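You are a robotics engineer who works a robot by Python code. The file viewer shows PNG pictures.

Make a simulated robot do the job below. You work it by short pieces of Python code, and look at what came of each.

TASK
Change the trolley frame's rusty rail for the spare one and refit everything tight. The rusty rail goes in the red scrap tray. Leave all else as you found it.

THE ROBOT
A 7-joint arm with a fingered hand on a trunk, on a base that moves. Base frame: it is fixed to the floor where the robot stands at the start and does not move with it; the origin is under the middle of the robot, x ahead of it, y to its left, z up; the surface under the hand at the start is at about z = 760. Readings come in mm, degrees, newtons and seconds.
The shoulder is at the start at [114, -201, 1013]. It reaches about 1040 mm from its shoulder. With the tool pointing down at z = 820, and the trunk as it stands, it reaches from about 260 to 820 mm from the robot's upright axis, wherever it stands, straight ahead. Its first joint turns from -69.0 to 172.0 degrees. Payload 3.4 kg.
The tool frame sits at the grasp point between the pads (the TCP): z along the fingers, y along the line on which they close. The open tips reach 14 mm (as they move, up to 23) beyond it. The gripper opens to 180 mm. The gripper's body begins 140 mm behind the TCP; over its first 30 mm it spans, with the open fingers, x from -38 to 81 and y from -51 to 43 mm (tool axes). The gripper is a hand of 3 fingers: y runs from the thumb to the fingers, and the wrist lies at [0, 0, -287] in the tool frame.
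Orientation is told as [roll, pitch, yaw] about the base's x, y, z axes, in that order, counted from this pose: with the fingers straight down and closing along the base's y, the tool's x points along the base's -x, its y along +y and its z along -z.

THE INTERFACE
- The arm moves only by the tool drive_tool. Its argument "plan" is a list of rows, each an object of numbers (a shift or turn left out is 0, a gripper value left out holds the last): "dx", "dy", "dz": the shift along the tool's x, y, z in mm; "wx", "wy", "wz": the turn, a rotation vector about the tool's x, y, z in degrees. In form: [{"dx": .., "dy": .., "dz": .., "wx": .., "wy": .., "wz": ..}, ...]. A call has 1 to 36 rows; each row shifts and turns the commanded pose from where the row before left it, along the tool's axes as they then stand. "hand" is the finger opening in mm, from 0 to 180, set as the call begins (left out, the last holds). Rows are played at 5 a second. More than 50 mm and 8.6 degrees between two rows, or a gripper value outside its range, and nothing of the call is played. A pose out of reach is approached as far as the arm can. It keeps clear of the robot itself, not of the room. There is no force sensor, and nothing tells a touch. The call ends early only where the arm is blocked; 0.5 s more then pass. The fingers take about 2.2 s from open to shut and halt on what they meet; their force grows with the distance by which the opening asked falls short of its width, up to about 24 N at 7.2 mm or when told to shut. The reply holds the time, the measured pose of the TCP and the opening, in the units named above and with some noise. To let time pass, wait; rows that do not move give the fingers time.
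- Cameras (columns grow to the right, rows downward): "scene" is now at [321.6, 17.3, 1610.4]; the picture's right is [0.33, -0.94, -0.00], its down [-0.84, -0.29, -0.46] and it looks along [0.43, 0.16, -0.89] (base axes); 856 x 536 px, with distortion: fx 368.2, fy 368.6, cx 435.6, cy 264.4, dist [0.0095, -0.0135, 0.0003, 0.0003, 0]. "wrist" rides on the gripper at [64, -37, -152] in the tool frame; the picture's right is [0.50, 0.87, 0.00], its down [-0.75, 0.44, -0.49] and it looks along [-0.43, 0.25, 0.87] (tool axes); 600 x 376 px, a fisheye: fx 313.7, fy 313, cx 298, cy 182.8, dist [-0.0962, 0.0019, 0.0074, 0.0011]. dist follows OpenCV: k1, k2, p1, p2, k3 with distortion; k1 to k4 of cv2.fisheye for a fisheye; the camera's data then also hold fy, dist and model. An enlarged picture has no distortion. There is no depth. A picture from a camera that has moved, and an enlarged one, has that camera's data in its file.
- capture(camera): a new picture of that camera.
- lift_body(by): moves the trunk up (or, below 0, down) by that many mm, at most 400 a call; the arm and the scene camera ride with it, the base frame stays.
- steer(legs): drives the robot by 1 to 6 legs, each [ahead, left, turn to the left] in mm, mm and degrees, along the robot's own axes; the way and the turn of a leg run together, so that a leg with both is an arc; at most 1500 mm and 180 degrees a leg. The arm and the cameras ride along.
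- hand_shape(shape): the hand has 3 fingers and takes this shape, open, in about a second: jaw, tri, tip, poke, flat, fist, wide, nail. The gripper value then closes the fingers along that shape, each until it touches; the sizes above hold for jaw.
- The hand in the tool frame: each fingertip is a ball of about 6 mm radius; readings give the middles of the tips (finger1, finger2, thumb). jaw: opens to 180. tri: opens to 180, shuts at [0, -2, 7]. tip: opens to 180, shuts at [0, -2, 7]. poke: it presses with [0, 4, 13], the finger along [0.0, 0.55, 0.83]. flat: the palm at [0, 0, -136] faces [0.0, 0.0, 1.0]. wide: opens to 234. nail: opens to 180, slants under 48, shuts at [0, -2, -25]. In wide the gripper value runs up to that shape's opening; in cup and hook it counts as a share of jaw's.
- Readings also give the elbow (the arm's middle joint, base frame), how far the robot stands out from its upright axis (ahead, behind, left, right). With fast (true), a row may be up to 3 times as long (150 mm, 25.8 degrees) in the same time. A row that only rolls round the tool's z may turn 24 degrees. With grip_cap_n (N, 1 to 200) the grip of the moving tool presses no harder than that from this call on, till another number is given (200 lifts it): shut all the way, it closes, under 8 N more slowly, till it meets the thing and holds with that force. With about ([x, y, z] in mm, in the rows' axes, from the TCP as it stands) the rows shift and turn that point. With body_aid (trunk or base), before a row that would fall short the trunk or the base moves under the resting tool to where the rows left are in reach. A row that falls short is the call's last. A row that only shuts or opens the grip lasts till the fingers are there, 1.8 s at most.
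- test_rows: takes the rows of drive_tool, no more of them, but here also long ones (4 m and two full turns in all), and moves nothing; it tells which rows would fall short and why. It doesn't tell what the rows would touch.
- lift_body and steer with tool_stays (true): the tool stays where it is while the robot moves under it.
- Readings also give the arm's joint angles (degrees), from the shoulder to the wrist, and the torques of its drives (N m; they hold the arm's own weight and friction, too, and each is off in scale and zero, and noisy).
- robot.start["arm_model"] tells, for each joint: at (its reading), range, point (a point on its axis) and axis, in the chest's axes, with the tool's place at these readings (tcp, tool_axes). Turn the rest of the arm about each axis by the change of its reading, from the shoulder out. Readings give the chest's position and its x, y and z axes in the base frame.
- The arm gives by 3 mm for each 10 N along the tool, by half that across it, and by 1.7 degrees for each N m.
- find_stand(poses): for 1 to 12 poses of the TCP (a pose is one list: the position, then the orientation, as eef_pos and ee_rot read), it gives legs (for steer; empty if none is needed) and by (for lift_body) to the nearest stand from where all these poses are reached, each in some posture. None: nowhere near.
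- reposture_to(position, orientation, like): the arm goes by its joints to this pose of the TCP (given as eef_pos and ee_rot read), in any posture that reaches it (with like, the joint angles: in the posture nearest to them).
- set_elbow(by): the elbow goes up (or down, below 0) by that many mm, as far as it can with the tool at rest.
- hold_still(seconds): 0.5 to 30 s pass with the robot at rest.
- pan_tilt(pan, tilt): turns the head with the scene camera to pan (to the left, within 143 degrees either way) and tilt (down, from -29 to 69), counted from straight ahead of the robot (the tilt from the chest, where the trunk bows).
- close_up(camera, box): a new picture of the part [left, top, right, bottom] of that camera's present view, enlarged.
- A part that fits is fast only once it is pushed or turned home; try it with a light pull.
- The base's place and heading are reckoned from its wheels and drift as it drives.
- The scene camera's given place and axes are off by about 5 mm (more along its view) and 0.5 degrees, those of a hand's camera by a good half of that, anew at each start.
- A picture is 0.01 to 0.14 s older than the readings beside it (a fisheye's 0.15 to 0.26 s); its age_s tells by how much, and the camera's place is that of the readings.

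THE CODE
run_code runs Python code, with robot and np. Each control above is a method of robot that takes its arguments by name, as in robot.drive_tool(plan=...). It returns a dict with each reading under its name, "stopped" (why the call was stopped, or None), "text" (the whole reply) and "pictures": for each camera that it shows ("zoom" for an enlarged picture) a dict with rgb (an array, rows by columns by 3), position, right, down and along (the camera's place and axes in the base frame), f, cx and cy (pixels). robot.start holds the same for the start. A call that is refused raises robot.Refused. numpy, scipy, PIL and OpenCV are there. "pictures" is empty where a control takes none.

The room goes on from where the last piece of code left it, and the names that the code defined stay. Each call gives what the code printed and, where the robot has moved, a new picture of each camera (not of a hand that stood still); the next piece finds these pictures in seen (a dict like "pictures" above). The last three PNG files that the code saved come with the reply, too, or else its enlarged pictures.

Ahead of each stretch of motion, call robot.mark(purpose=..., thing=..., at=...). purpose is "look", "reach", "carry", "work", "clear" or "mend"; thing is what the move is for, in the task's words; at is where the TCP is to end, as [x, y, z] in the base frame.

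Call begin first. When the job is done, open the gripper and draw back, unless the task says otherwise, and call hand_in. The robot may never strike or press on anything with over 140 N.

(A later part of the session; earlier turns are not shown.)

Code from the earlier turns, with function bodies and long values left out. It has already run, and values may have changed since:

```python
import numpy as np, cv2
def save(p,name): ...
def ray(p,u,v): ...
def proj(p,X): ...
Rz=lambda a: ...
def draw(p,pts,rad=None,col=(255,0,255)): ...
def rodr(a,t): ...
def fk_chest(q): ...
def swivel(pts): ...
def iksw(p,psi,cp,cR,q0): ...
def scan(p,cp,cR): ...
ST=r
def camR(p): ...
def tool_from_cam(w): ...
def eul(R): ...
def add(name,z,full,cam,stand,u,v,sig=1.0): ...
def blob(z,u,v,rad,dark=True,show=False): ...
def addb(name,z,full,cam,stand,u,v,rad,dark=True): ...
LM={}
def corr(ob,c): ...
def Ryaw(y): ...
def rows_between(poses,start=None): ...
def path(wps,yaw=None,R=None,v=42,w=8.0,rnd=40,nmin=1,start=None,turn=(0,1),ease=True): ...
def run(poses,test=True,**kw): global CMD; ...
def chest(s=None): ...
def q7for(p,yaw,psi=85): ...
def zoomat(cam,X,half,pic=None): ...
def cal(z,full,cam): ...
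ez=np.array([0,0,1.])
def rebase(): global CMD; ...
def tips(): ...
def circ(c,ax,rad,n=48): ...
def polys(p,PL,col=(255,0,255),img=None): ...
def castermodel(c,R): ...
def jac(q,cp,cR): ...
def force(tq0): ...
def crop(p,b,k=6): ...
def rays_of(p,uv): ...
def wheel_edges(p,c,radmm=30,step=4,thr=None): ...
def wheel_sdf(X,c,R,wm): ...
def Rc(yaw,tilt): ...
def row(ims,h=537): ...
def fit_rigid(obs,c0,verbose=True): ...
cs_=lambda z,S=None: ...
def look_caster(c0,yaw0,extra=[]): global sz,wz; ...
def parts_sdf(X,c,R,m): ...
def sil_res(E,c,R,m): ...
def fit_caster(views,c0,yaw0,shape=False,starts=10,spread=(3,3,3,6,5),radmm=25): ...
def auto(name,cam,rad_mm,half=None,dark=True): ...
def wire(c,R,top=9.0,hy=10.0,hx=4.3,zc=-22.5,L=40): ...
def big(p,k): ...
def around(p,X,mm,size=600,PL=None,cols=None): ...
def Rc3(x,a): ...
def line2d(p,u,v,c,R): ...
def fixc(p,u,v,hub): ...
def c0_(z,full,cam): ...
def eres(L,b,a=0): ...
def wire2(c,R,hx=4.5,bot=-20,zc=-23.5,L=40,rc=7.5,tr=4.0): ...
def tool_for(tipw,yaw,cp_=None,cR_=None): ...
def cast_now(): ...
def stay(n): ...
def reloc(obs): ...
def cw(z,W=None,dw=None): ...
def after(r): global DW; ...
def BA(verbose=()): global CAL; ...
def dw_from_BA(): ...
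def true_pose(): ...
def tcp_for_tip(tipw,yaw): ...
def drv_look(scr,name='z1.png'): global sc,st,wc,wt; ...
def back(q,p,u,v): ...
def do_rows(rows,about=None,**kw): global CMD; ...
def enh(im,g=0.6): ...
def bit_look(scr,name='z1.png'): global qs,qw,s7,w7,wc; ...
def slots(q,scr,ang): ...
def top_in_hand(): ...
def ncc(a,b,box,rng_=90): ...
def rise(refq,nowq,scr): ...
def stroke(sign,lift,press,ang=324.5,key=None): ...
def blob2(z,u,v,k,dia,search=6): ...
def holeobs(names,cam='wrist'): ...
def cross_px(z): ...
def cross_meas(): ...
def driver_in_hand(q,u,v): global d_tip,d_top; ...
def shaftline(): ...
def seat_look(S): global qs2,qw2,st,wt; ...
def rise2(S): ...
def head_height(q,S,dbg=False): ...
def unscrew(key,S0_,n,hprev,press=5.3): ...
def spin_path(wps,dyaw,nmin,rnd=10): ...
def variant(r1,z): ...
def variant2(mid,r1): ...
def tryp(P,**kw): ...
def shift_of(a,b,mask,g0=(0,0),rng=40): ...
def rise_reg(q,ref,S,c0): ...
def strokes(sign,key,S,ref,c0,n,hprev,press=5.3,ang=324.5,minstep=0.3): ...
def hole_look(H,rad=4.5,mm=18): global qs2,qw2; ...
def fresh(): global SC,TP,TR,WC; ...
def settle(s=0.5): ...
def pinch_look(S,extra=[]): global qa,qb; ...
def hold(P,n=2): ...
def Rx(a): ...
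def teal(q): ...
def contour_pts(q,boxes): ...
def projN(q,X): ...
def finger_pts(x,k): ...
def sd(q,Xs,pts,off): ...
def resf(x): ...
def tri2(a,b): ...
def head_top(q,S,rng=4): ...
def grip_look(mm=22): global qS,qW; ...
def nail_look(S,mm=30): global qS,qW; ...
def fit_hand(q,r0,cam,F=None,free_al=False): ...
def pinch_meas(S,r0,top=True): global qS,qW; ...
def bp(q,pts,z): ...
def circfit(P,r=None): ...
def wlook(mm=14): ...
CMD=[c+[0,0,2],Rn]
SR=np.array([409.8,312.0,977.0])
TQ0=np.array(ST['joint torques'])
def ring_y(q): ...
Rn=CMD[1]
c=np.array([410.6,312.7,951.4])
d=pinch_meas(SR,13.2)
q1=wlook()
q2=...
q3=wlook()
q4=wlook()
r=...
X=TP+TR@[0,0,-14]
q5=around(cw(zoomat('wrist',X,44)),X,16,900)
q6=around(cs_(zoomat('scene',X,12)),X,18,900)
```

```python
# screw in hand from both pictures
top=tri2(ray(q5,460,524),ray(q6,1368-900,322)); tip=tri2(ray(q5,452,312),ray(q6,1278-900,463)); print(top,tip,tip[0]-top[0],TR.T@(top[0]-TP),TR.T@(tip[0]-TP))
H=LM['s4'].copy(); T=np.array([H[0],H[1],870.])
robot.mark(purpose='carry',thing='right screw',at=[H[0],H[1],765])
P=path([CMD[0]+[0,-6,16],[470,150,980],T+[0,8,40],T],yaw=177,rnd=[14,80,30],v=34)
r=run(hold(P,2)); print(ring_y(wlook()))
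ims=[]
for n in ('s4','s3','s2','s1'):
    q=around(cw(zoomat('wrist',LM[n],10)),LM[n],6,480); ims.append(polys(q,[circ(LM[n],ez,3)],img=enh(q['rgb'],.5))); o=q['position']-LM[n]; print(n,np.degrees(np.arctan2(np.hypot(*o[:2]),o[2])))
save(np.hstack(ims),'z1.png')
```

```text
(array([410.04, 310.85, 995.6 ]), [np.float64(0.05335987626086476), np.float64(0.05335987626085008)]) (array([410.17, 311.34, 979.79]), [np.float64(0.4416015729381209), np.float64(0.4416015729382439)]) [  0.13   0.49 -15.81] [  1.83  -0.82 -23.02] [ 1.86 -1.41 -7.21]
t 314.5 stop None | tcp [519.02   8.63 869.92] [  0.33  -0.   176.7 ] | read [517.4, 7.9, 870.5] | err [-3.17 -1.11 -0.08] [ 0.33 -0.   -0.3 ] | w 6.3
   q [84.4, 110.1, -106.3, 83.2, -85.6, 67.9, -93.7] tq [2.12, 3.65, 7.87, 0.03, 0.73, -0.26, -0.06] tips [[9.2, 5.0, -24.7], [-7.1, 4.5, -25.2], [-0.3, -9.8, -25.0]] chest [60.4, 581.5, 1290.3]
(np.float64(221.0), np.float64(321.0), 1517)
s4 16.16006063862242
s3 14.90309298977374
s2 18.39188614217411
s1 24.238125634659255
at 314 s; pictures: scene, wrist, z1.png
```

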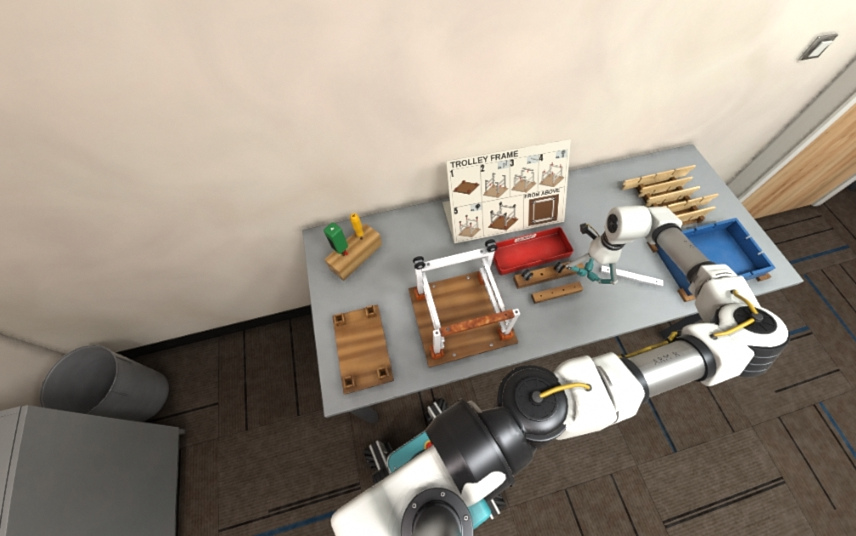

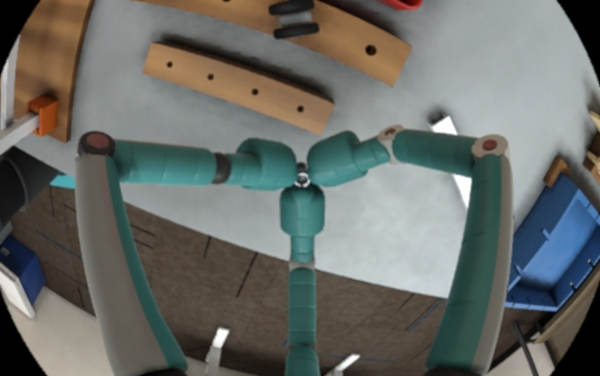

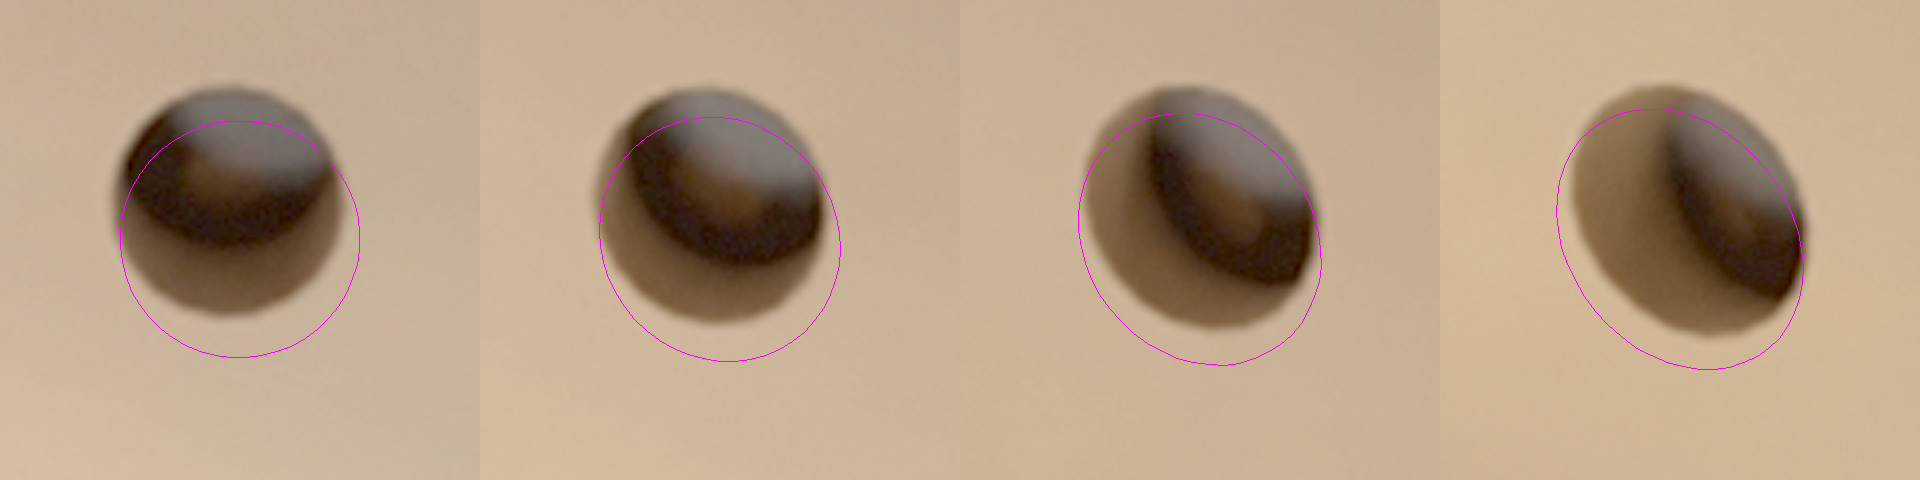

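```python
Rn=CMD[1]; T=np.array([CMD[0][0]+2.0,CMD[0][1]+0.5,773.8])
r=run(hold(path([T],v=24),2)); TQ0=np.array(ST['joint torques']); print(ring_y(wlook()))
def tip_look(H,rad=2.85):
    global q5,q6
    X=TP+TR@[0,0,-12]; q5=around(cw(zoomat('wrist',X,40)),X,15,900); q6=around(cs_(zoomat('scene',X,12)),X,18,900)
    save(np.hstack([polys(q,[circ(H,ez,rad)],img=enh(q['rgb'],.7)) for q in (q5,q6)]),'z2.png')
tip_look(H)
```

```text
t 316.8 stop None | tcp [520.76   8.86 775.17] [  0.34   0.04 176.73] | read [520.8, 9.9, 774.7] | err [-3.43 -1.38  1.37] [ 0.34  0.04 -0.27] | w 6.1
   q [82.1, 102.3, -121.1, 76.5, -77.6, 51.7, -96.1] tq [3.41, 4.67, 6.7, -0.87, 0.62, -0.09, -0.06] tips [[7.7, 4.9, -24.6], [-7.1, 4.5, -25.2], [-0.2, -9.7, -25.7]] chest [61.2, 581.3, 1287.9]
(np.float64(220.0), np.float64(318.5), 1550)
at 317 s; pictures: scene, wrist, z2.png
```

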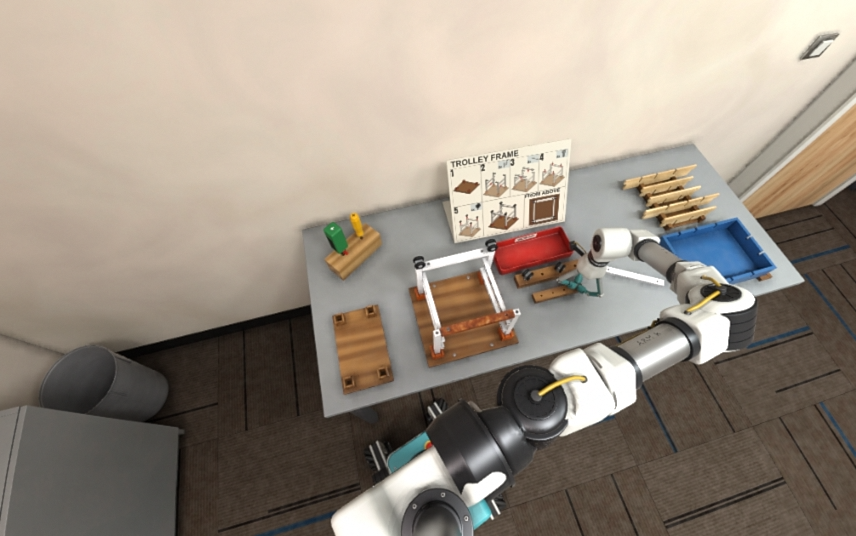

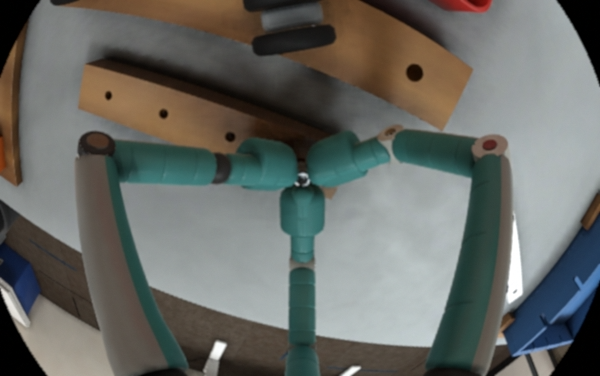

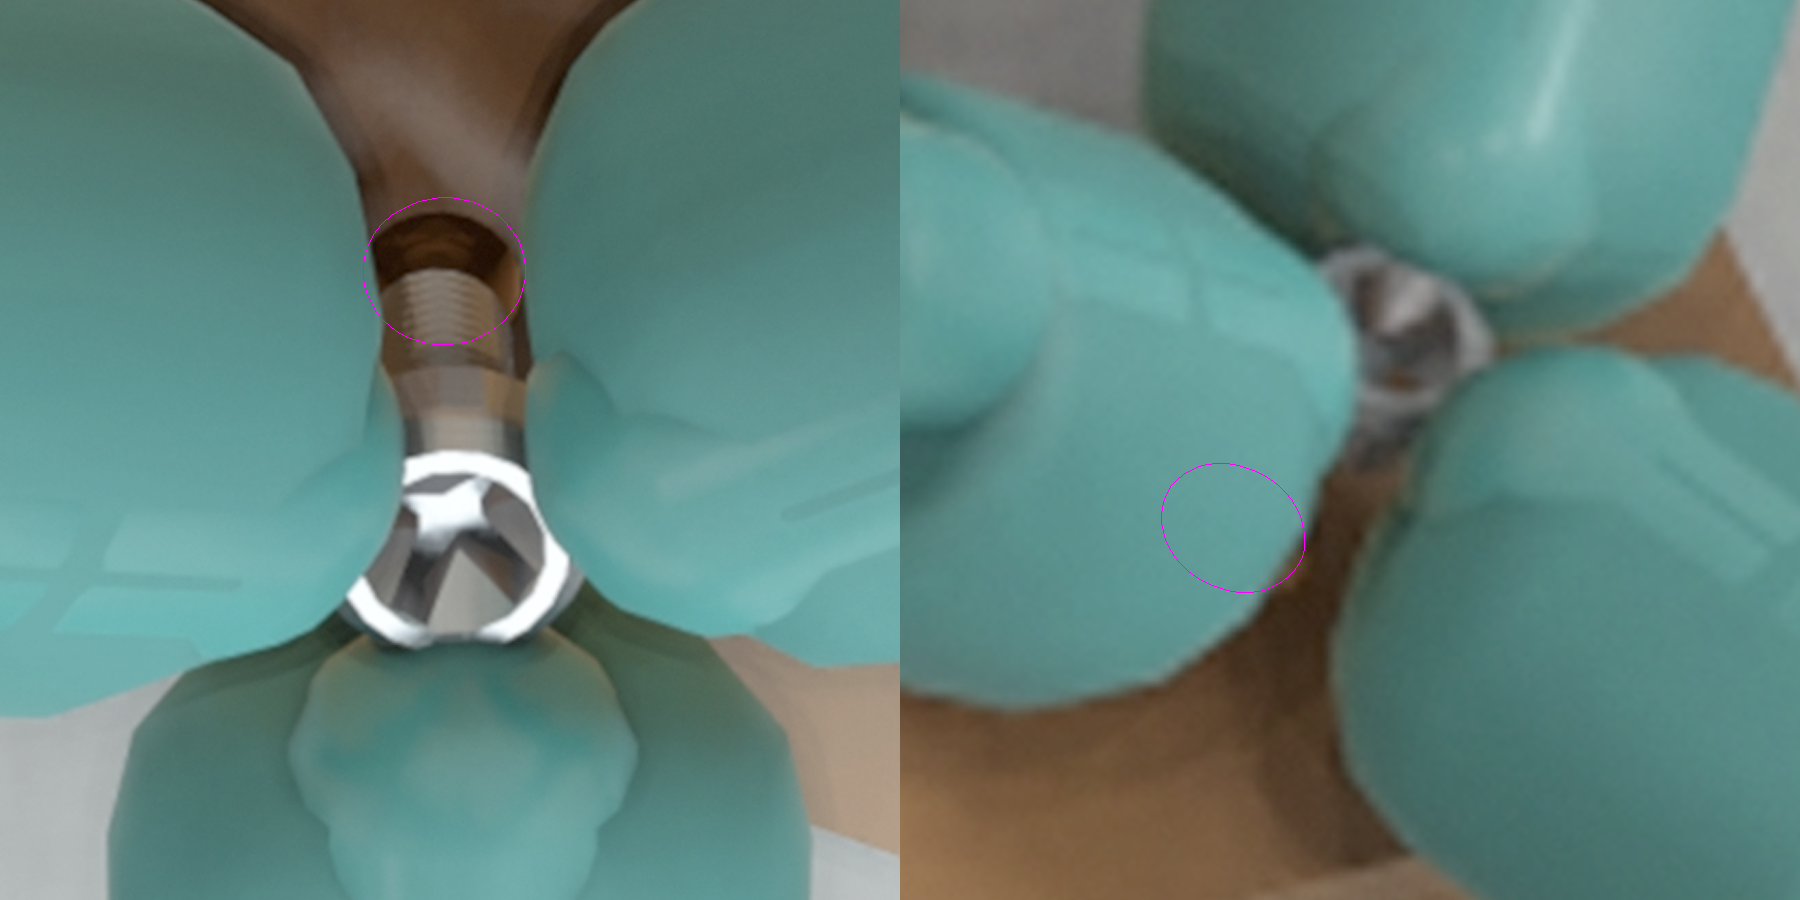

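```python
def tip_rel(top_w,top_s,tip_w,hole_w,hole_s=None,H=None,tip_s=None):
    top=tri2(ray(q5,*top_w),ray(q6,*top_s)); ho=tri2(ray(q5,*hole_w),ray(q6,*(hole_s if hole_s is not None else proj(q6,H))))
    o,d=ray(q5,*tip_w)
    if tip_s is None: tip=o+d*(top[0][2]-15.8-o[2])/d[2]
    else: tip=tri2((o,d),ray(q6,*tip_s))[0]
    print('top',top[0],np.round(top[1][0],2),'hole',ho[0],np.round(ho[1][0],2),'tip-top',tip-top[0],'tip-hole',tip-ho[0]); return tip-ho[0]
e=tip_rel((460,548),(503,333),(446,326),(440,286),H=H)
```

```text
top [521.92   9.33 796.06] 0.03 hole [521.96   9.9  777.55] 0.12 tip-top [ -0.12   0.19 -15.8 ] tip-hole [-0.16 -0.37  2.71]
at 317 s; pictures: none, as the robot has not moved
```

```python
c=CMD[0]+[0.15,0.35,0]
r=run(hold([(c+[0,0,-z],Rn) for z in (1.5,3.5,5.5)],2)); print(force(TQ0),ring_y(wlook())); tip_look(H)
```

```text
t 317.8 stop None | tcp [521.05   9.34 768.94] [  0.32   0.07 176.61] | read [520.3, 9.0, 770.2] | err [-3.3  -1.26  0.64] [ 0.32  0.07 -0.39] | w 6.4
   q [81.9, 101.6, -122.0, 75.9, -76.8, 51.0, -96.4] tq [3.8, 4.44, 6.31, -1.03, 0.62, -0.23, -0.09] tips [[7.7, 4.9, -24.6], [-7.1, 5.0, -25.2], [-0.2, -9.7, -25.7]] chest [61.1, 581.3, 1287.9]
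[ 0.49 -0.03 -1.49] (np.float64(216.0), np.float64(320.4), 1200)
at 318 s; pictures: scene, wrist, z2.png
```

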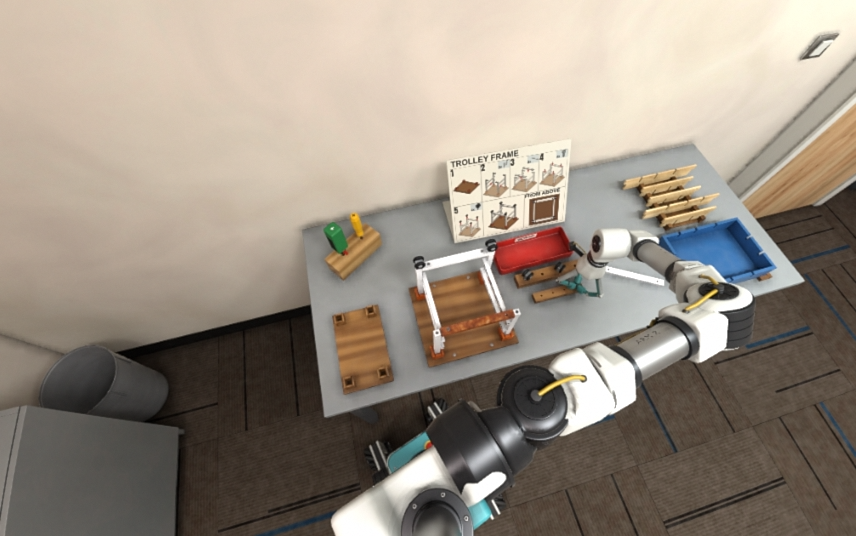

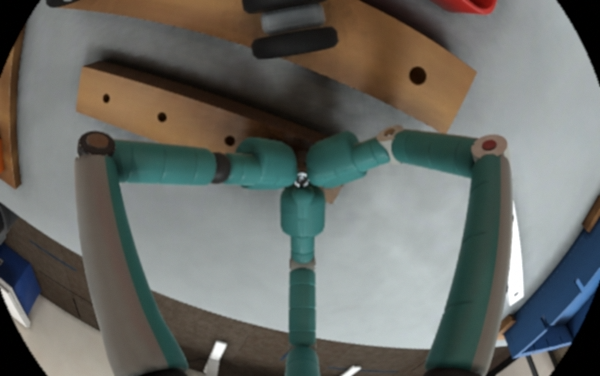

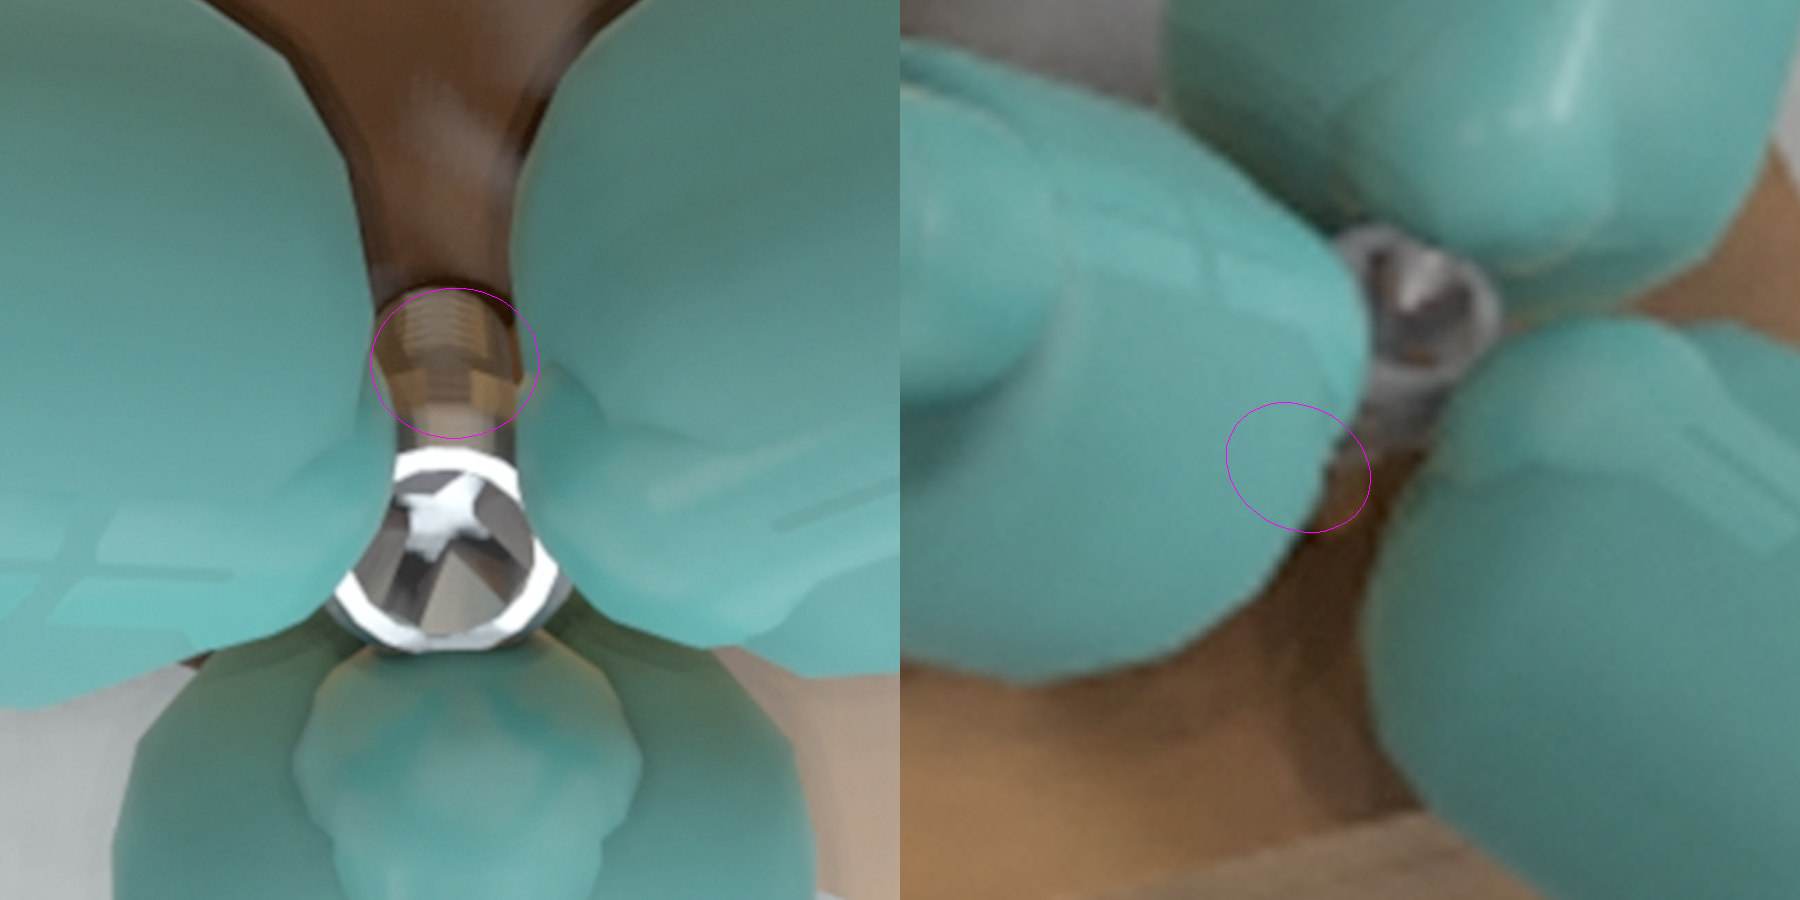

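```python
c=CMD[0]+[-0.5,-0.25,0]
r=run(hold([(c+[0,0,-z],Rn) for z in (1.5,3.4)],3)); print(force(TQ0),ring_y(wlook())); tip_look(H)
```

```text
t 318.9 stop None | tcp [519.85   8.85 764.22] [  0.37   0.02 176.66] | read [519.4, 8.5, 766.5] | err [-3.99 -1.49 -0.68] [ 0.37  0.02 -0.34] | w 6.4
   q [81.7, 101.3, -122.6, 75.7, -76.3, 50.2, -96.6] tq [3.92, 4.11, 6.28, -1.05, 0.67, -0.14, -0.07] tips [[7.7, 4.9, -24.6], [-7.1, 5.0, -25.2], [-0.2, -9.7, -25.7]] chest [61.2, 581.3, 1287.9]
[ 0.26  0.16 -1.15] (np.float64(216.0), np.float64(320.1), 1318)
at 319 s; pictures: scene, wrist, z2.png
```

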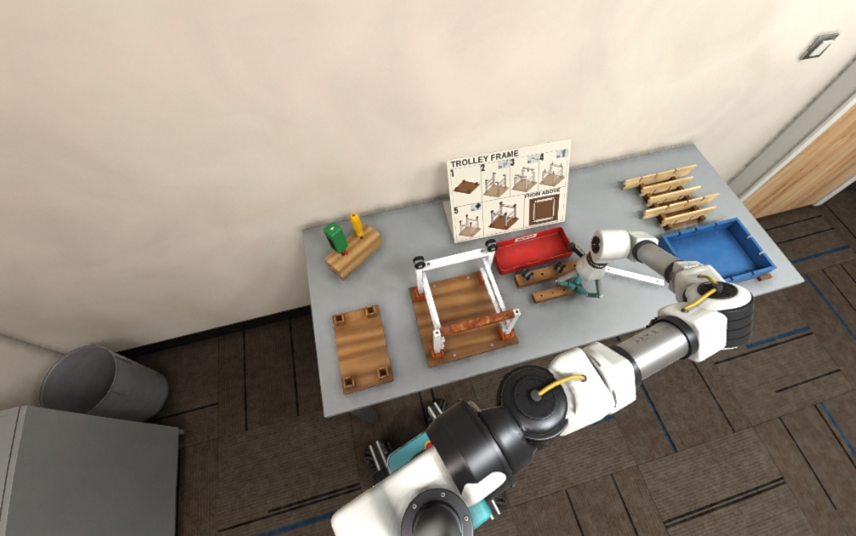

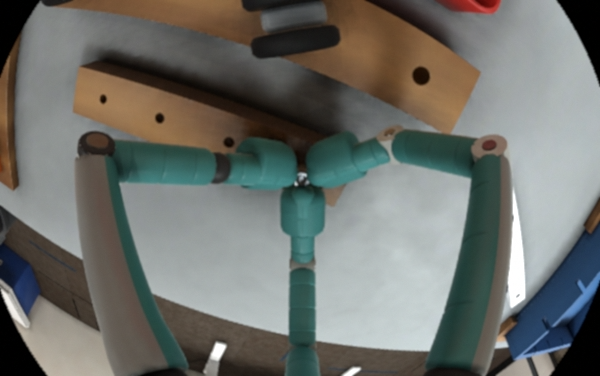

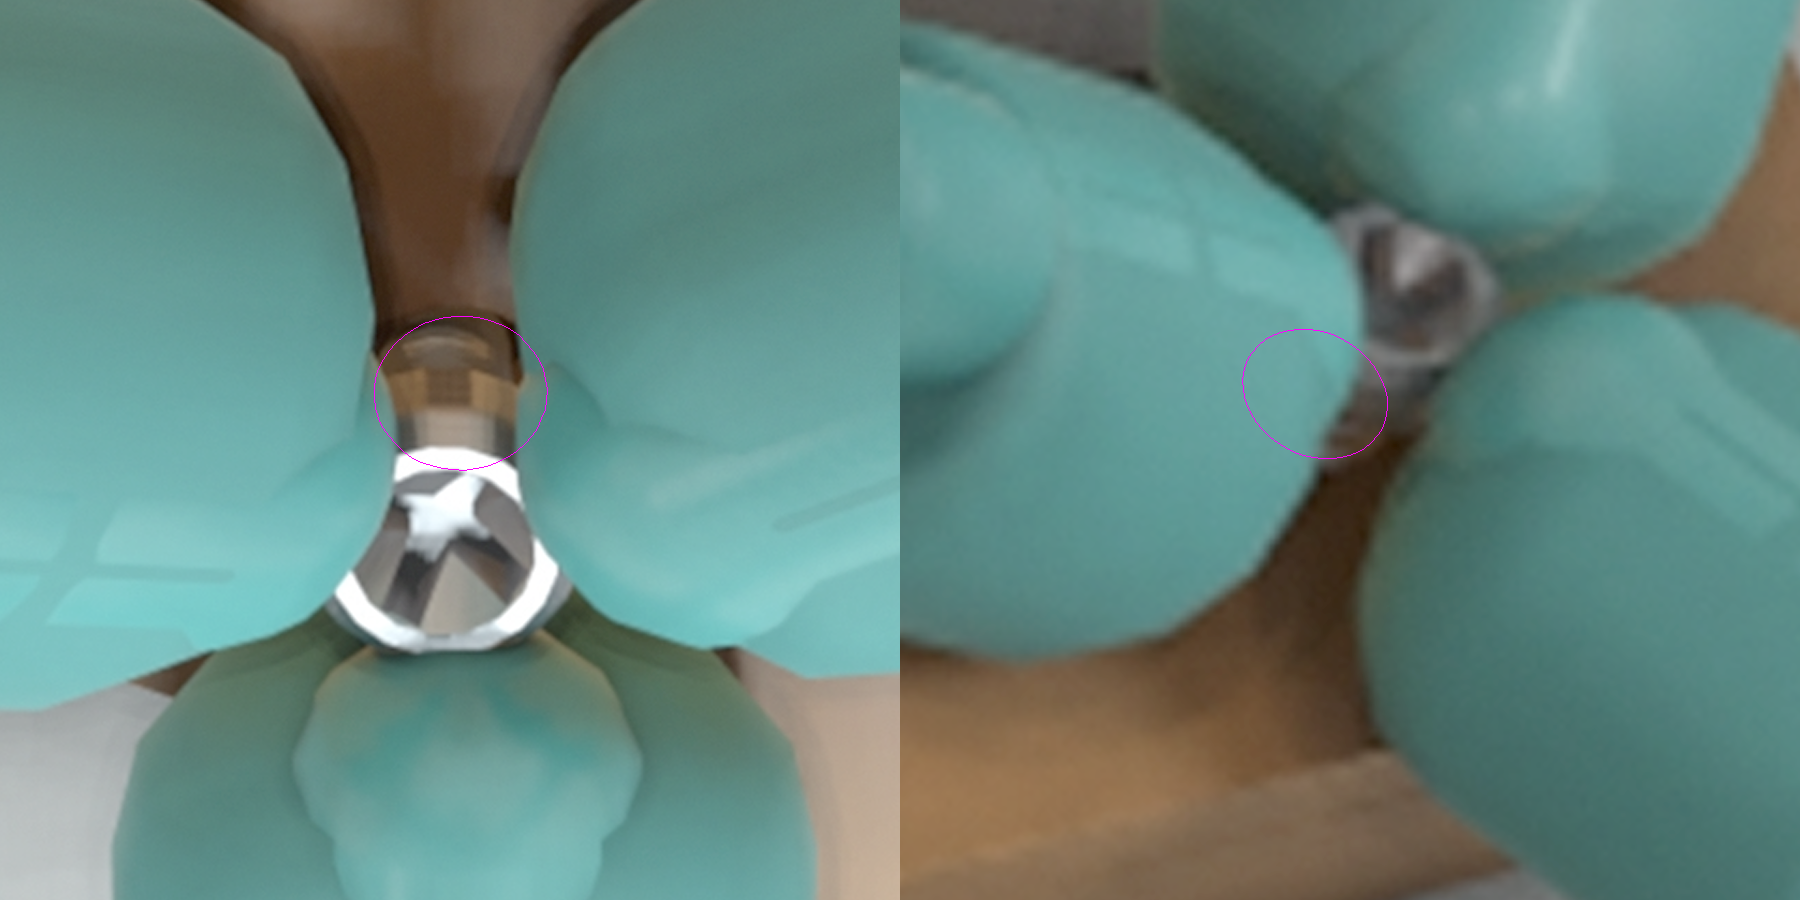

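```python
robot.mark(purpose='clear',thing='right screw',at=list(CMD[0]+[0,0,40]))
r=run(stay(3),hand=20,grip_cap_n=200); S4=H+[0,0,10]; d=pinch_meas(S4,16.2); REL4=CMD[0].copy()
```

```text
t 320.5 stop None | tcp [519.83   8.85 764.23] [  0.37   0.01 176.66] | read [519.3, 8.5, 766.5] | err [-4.01 -1.49 -0.67] [ 0.37  0.01 -0.34] | w 20.1
   q [81.7, 101.3, -122.6, 75.7, -76.3, 50.2, -96.6] tq [4.05, 4.36, 6.19, -1.22, 0.69, -0.17, -0.09] tips [[14.5, 8.5, -24.3], [-13.5, 7.6, -25.1], [0.3, -16.2, -25.2]] chest [61.2, 581.3, 1287.9]
fit [ 0.   -2.72 15.97 74.82] [-1.61 -0.27 16.21 80.52] | balls [521.36   9.57 787.29] 0.25 | top [521.94  10.   786.41] 0.22 | balls-top [-0.58 -0.43  0.87]
at 321 s; pictures: scene, wrist, z1.png
```

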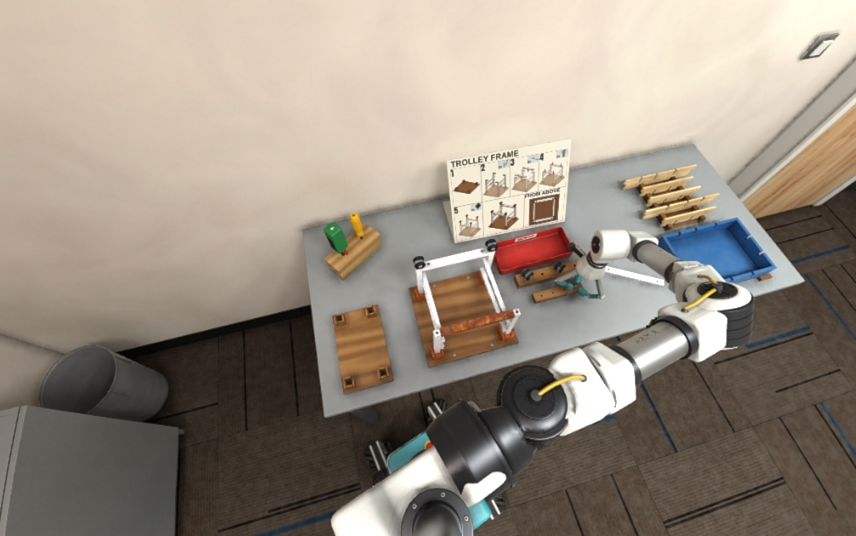

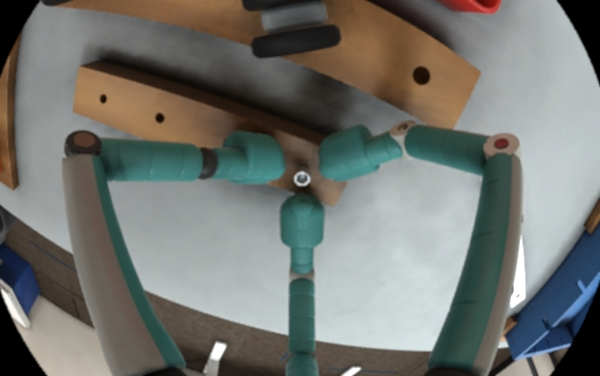

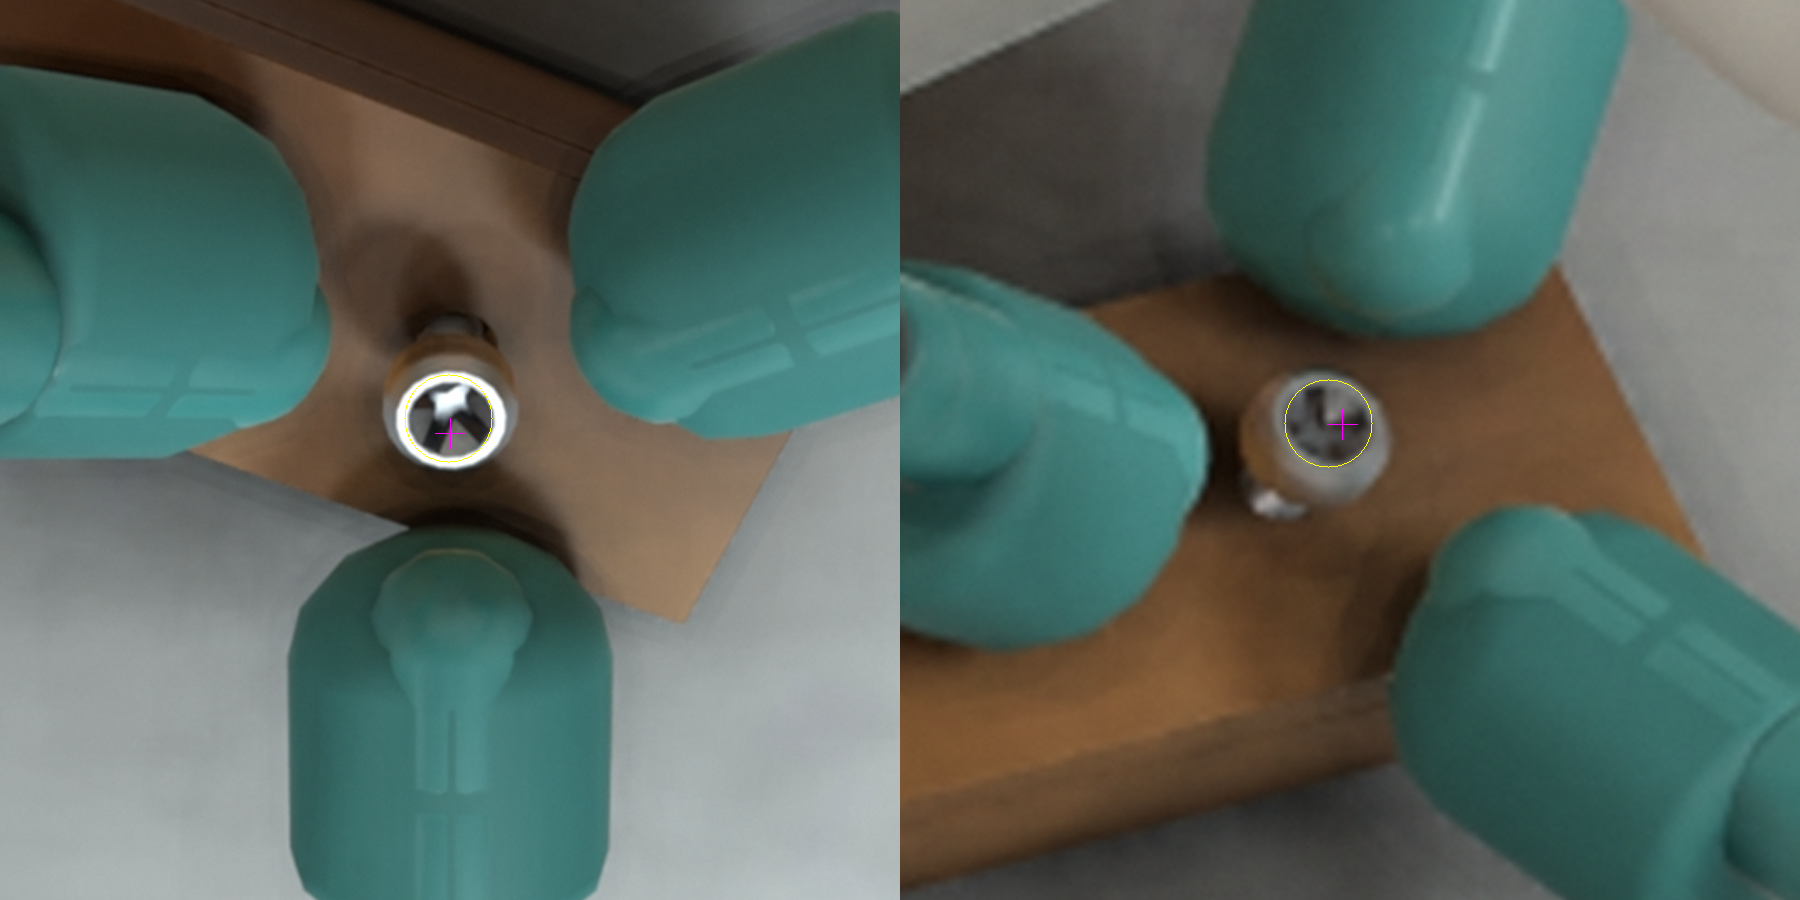

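```python
robot.mark(purpose='clear',thing='right screw',at=list(CMD[0]+[0,10,130]))
r=run(path([CMD[0]+[0,0,60],CMD[0]+[0,14,135]],v=40,rnd=30))
robot.mark(purpose='reach',thing='screwdriver',at=[818,681,916])
robot.hand_shape(shape='jaw')
T=np.array([818.3,681.5,985.])
P=path([[535,110,1070],[660,440,1085],T+[-12,-16,60],T],yaw=132,rnd=[110,120,40],v=48,turn=(0.1,0.9))
print(np.round([p for p,_ in P]))
r=run(hold(P,2),hand=54,grip_cap_n=200); print(top_in_hand()); 
top=TP+TR@top_in_hand()[0]; print(top)
```

```text
t 322.7 stop None | tcp [520.34  23.1  900.13] [ -0.13  -0.01 176.64] | read [519.2, 23.6, 900.9] | err [-3.51 -1.24  0.23] [-0.13 -0.01 -0.36] | w 20.1
   q [83.6, 111.4, -100.6, 86.7, -86.4, 72.6, -91.4] tq [2.06, 3.05, 7.83, -0.2, 0.9, -0.25, -0.07] tips [[14.5, 8.5, -24.3], [-13.5, 7.6, -25.1], [0.3, -16.2, -25.2]] chest [60.8, 581.3, 1287.9]
[[ 525.   33.  917.]
 [ 527.   49.  950.]
 [ 530.   71.  991.]
 [ 537.  100. 1027.]
 [ 547.  136. 1054.]
 [ 561.  178. 1070.]
 [ 577.  221. 1075.]
 [ 594.  265. 1077.]
 [ 610.  308. 1079.]
 [ 627.  352. 1081.]
 [ 645.  395. 1081.]
 [ 665.  437. 1079.]
 [ 687.  478. 1076.]
 [ 711.  518. 1071.]
 [ 736.  557. 1064.]
 [ 761.  595. 1057.]
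 [ 786.  634. 1050.]
 [ 808.  667. 1028.]
 [ 815.  678. 1000.]
 [ 818.  682.  985.]]
t 328.9 stop None | tcp [817.27 678.45 983.11] [ -0.03  -0.02 131.9 ] | read [816.2, 677.8, 983.9] | err [-1.03 -3.05 -1.89] [-0.03 -0.02 -0.1 ] | w 53.9
   q [87.3, 18.0, -80.0, 30.2, -99.6, 91.4, -9.3] tq [29.95, 0.65, 4.71, 2.16, 0.97, -0.06, -0.05] tips [[28.4, 15.7, 6.8], [-28.4, 17.3, 7.2], [-0.7, -33.5, 7.0]] chest [64.6, 587.6, 1288.1]
(array([-2003.69,  1546.75,  2895.12]), np.float64(-6.738361106627484))
[-1840.37  1188.69 -2142.49]
at 329 s; pictures: scene, wrist, 1060_zoom.png, 1061_zoom.png
```

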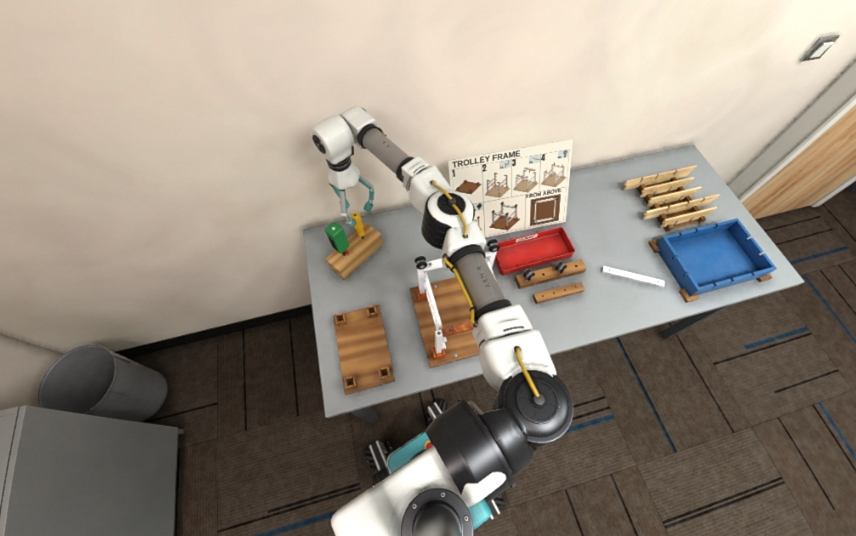

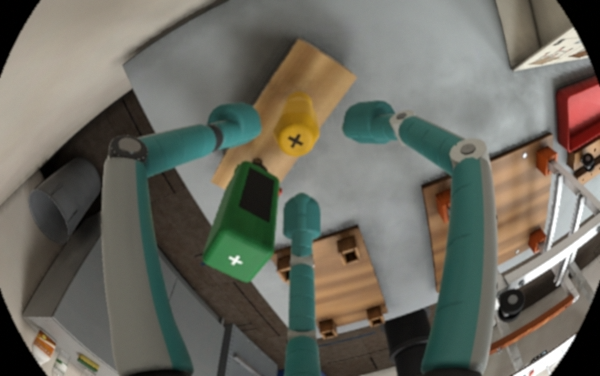

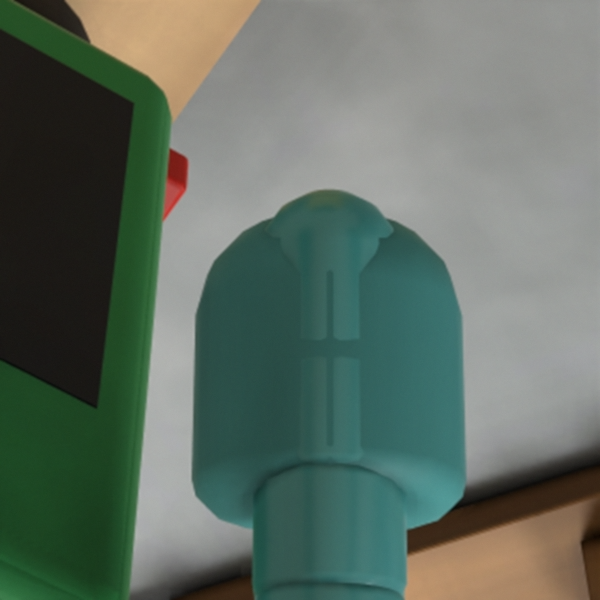

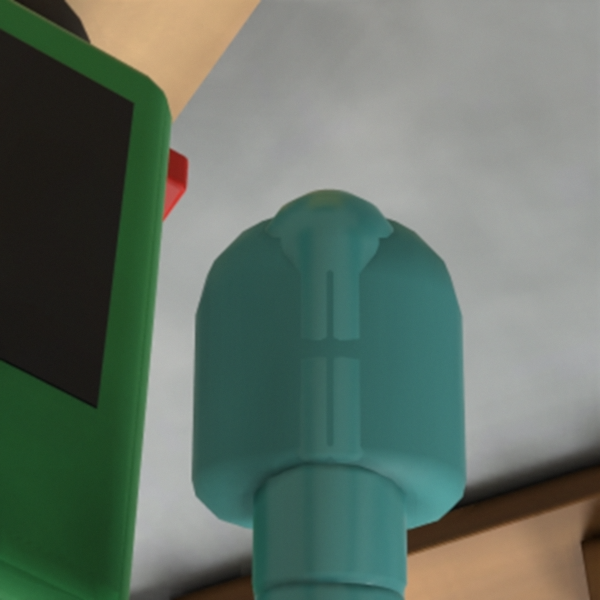

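```python
G=np.array([820.0,683.9,916.5])
robot.mark(purpose='reach',thing='yellow screwdriver',at=list(G))
r=run(hold(path([[819.6,683.4,960],G],v=22),2),hand=54)
d_top=np.array([-0.3,0.3,-38.0])
print(top_in_hand())
X=TP+TR@[0,0,-20]
qa=around(cw(zoomat('wrist',X,110)),X,45,800); qb=around(cs_(zoomat('scene',X,30)),X,60,800)
save(np.hstack([qa['rgb'],qb['rgb']]),'z1.png')
```

```text
t 330.5 stop None | tcp [818.78 680.83 915.97] [  0.06  -0.12 132.02] | read [818.3, 681.0, 915.7] | err [-1.22 -3.07 -0.53] [ 0.06 -0.12  0.02] | w 53.9
   q [82.5, 15.7, -80.5, 25.6, -100.1, 85.7, -11.5] tq [30.62, 0.2, 3.9, 1.68, 0.85, -0.2, -0.12] tips [[28.4, 15.7, 6.8], [-28.4, 17.3, 7.2], [-0.7, -33.5, 7.0]] chest [64.7, 587.9, 1288.1]
(array([  0.91,  -2.93, -38.27]), np.float64(-1.2501830315320202))
at 331 s; pictures: scene, wrist, z1.png
```

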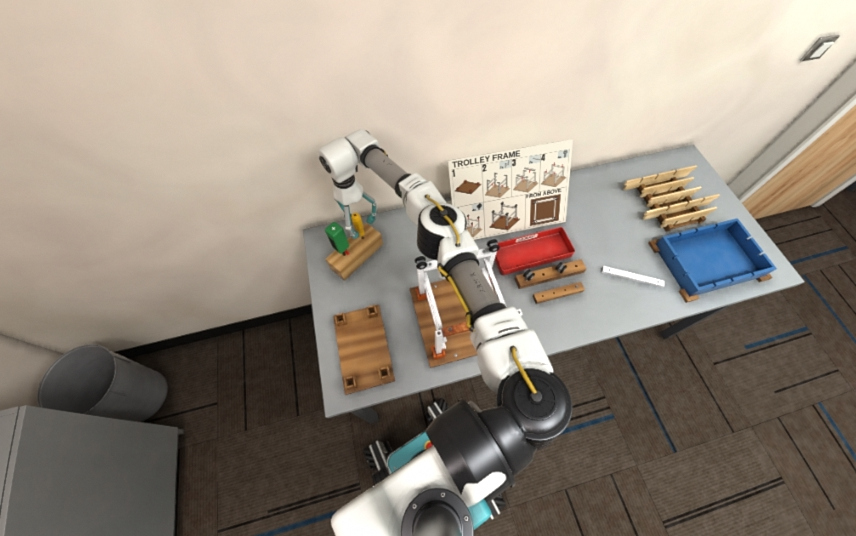

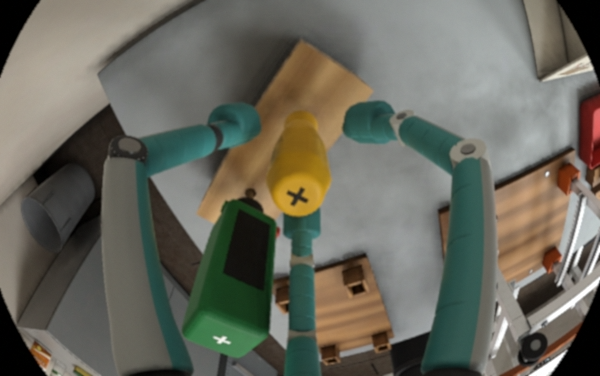

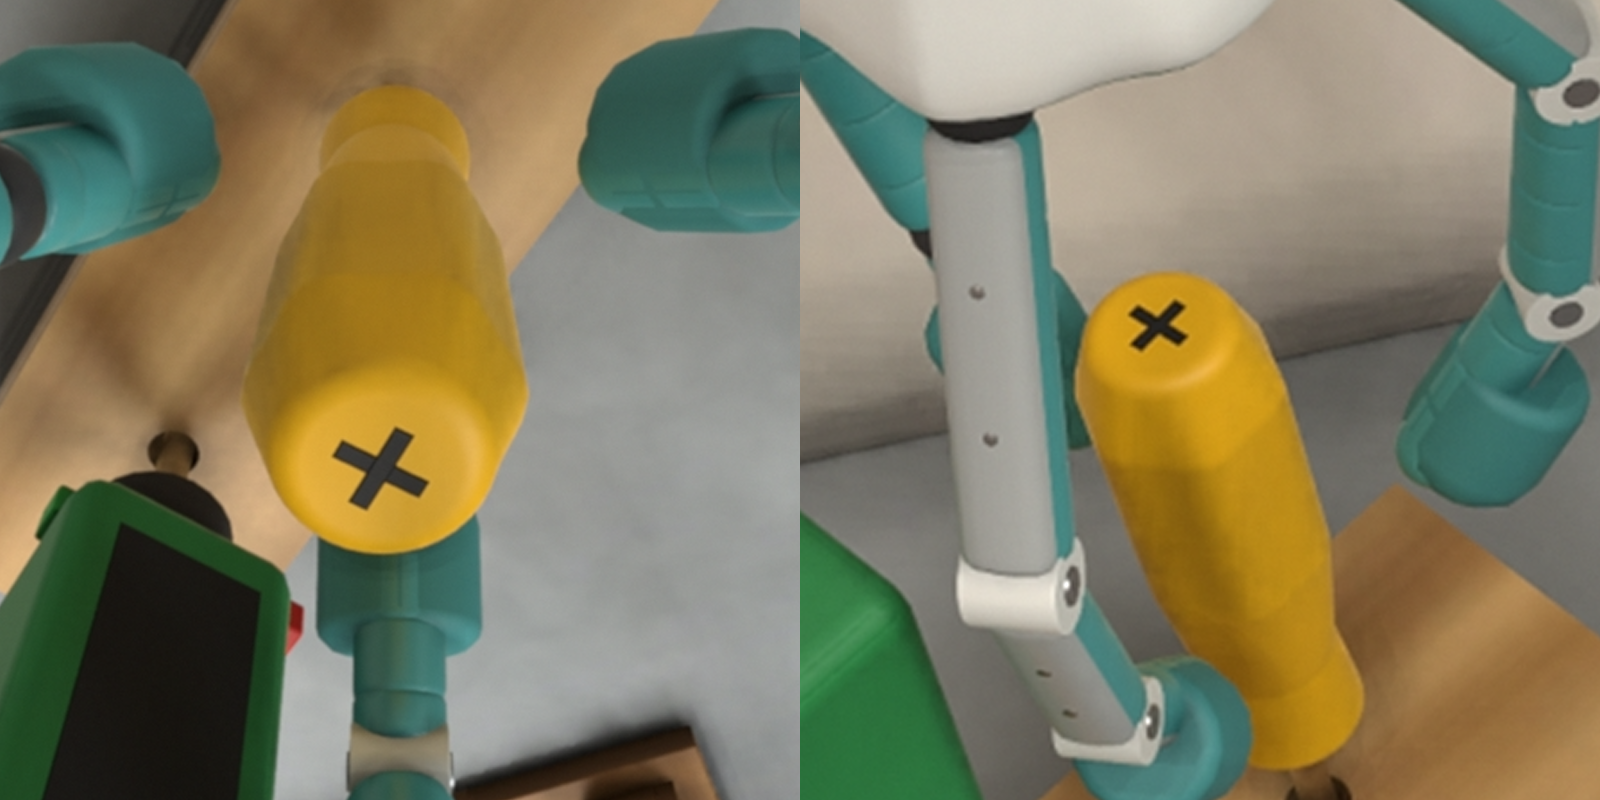

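```python
robot.mark(purpose='reach',thing='yellow screwdriver',at=list(CMD[0]))
r=robot.drive_tool(plan=[{}],hand=10,grip_cap_n=200); after(r)
print(top_in_hand())
```

```text
t 332.2 stop None | tcp [819.  681.  916.2] [  0.09  -0.13 132.02] | read [818.4, 681.1, 915.9] | err [-1.  -2.9 -0.3] [ 0.09 -0.13  0.02] | w 24.9
   q [82.5, 15.6, -80.5, 25.4, -100.1, 85.7, -11.6] tq [31.61, 0.56, 4.23, 2.27, 0.92, -0.26, -0.06] tips [[14.2, 8.9, 6.4], [-15.2, 8.7, 7.2], [-0.1, -14.9, 5.7]] chest [64.8, 587.9, 1288.0]
(array([  1.32,   1.29, -39.08]), np.float64(-1.0009240348286066))
at 332 s; pictures: scene, wrist, 1074_zoom.png
```

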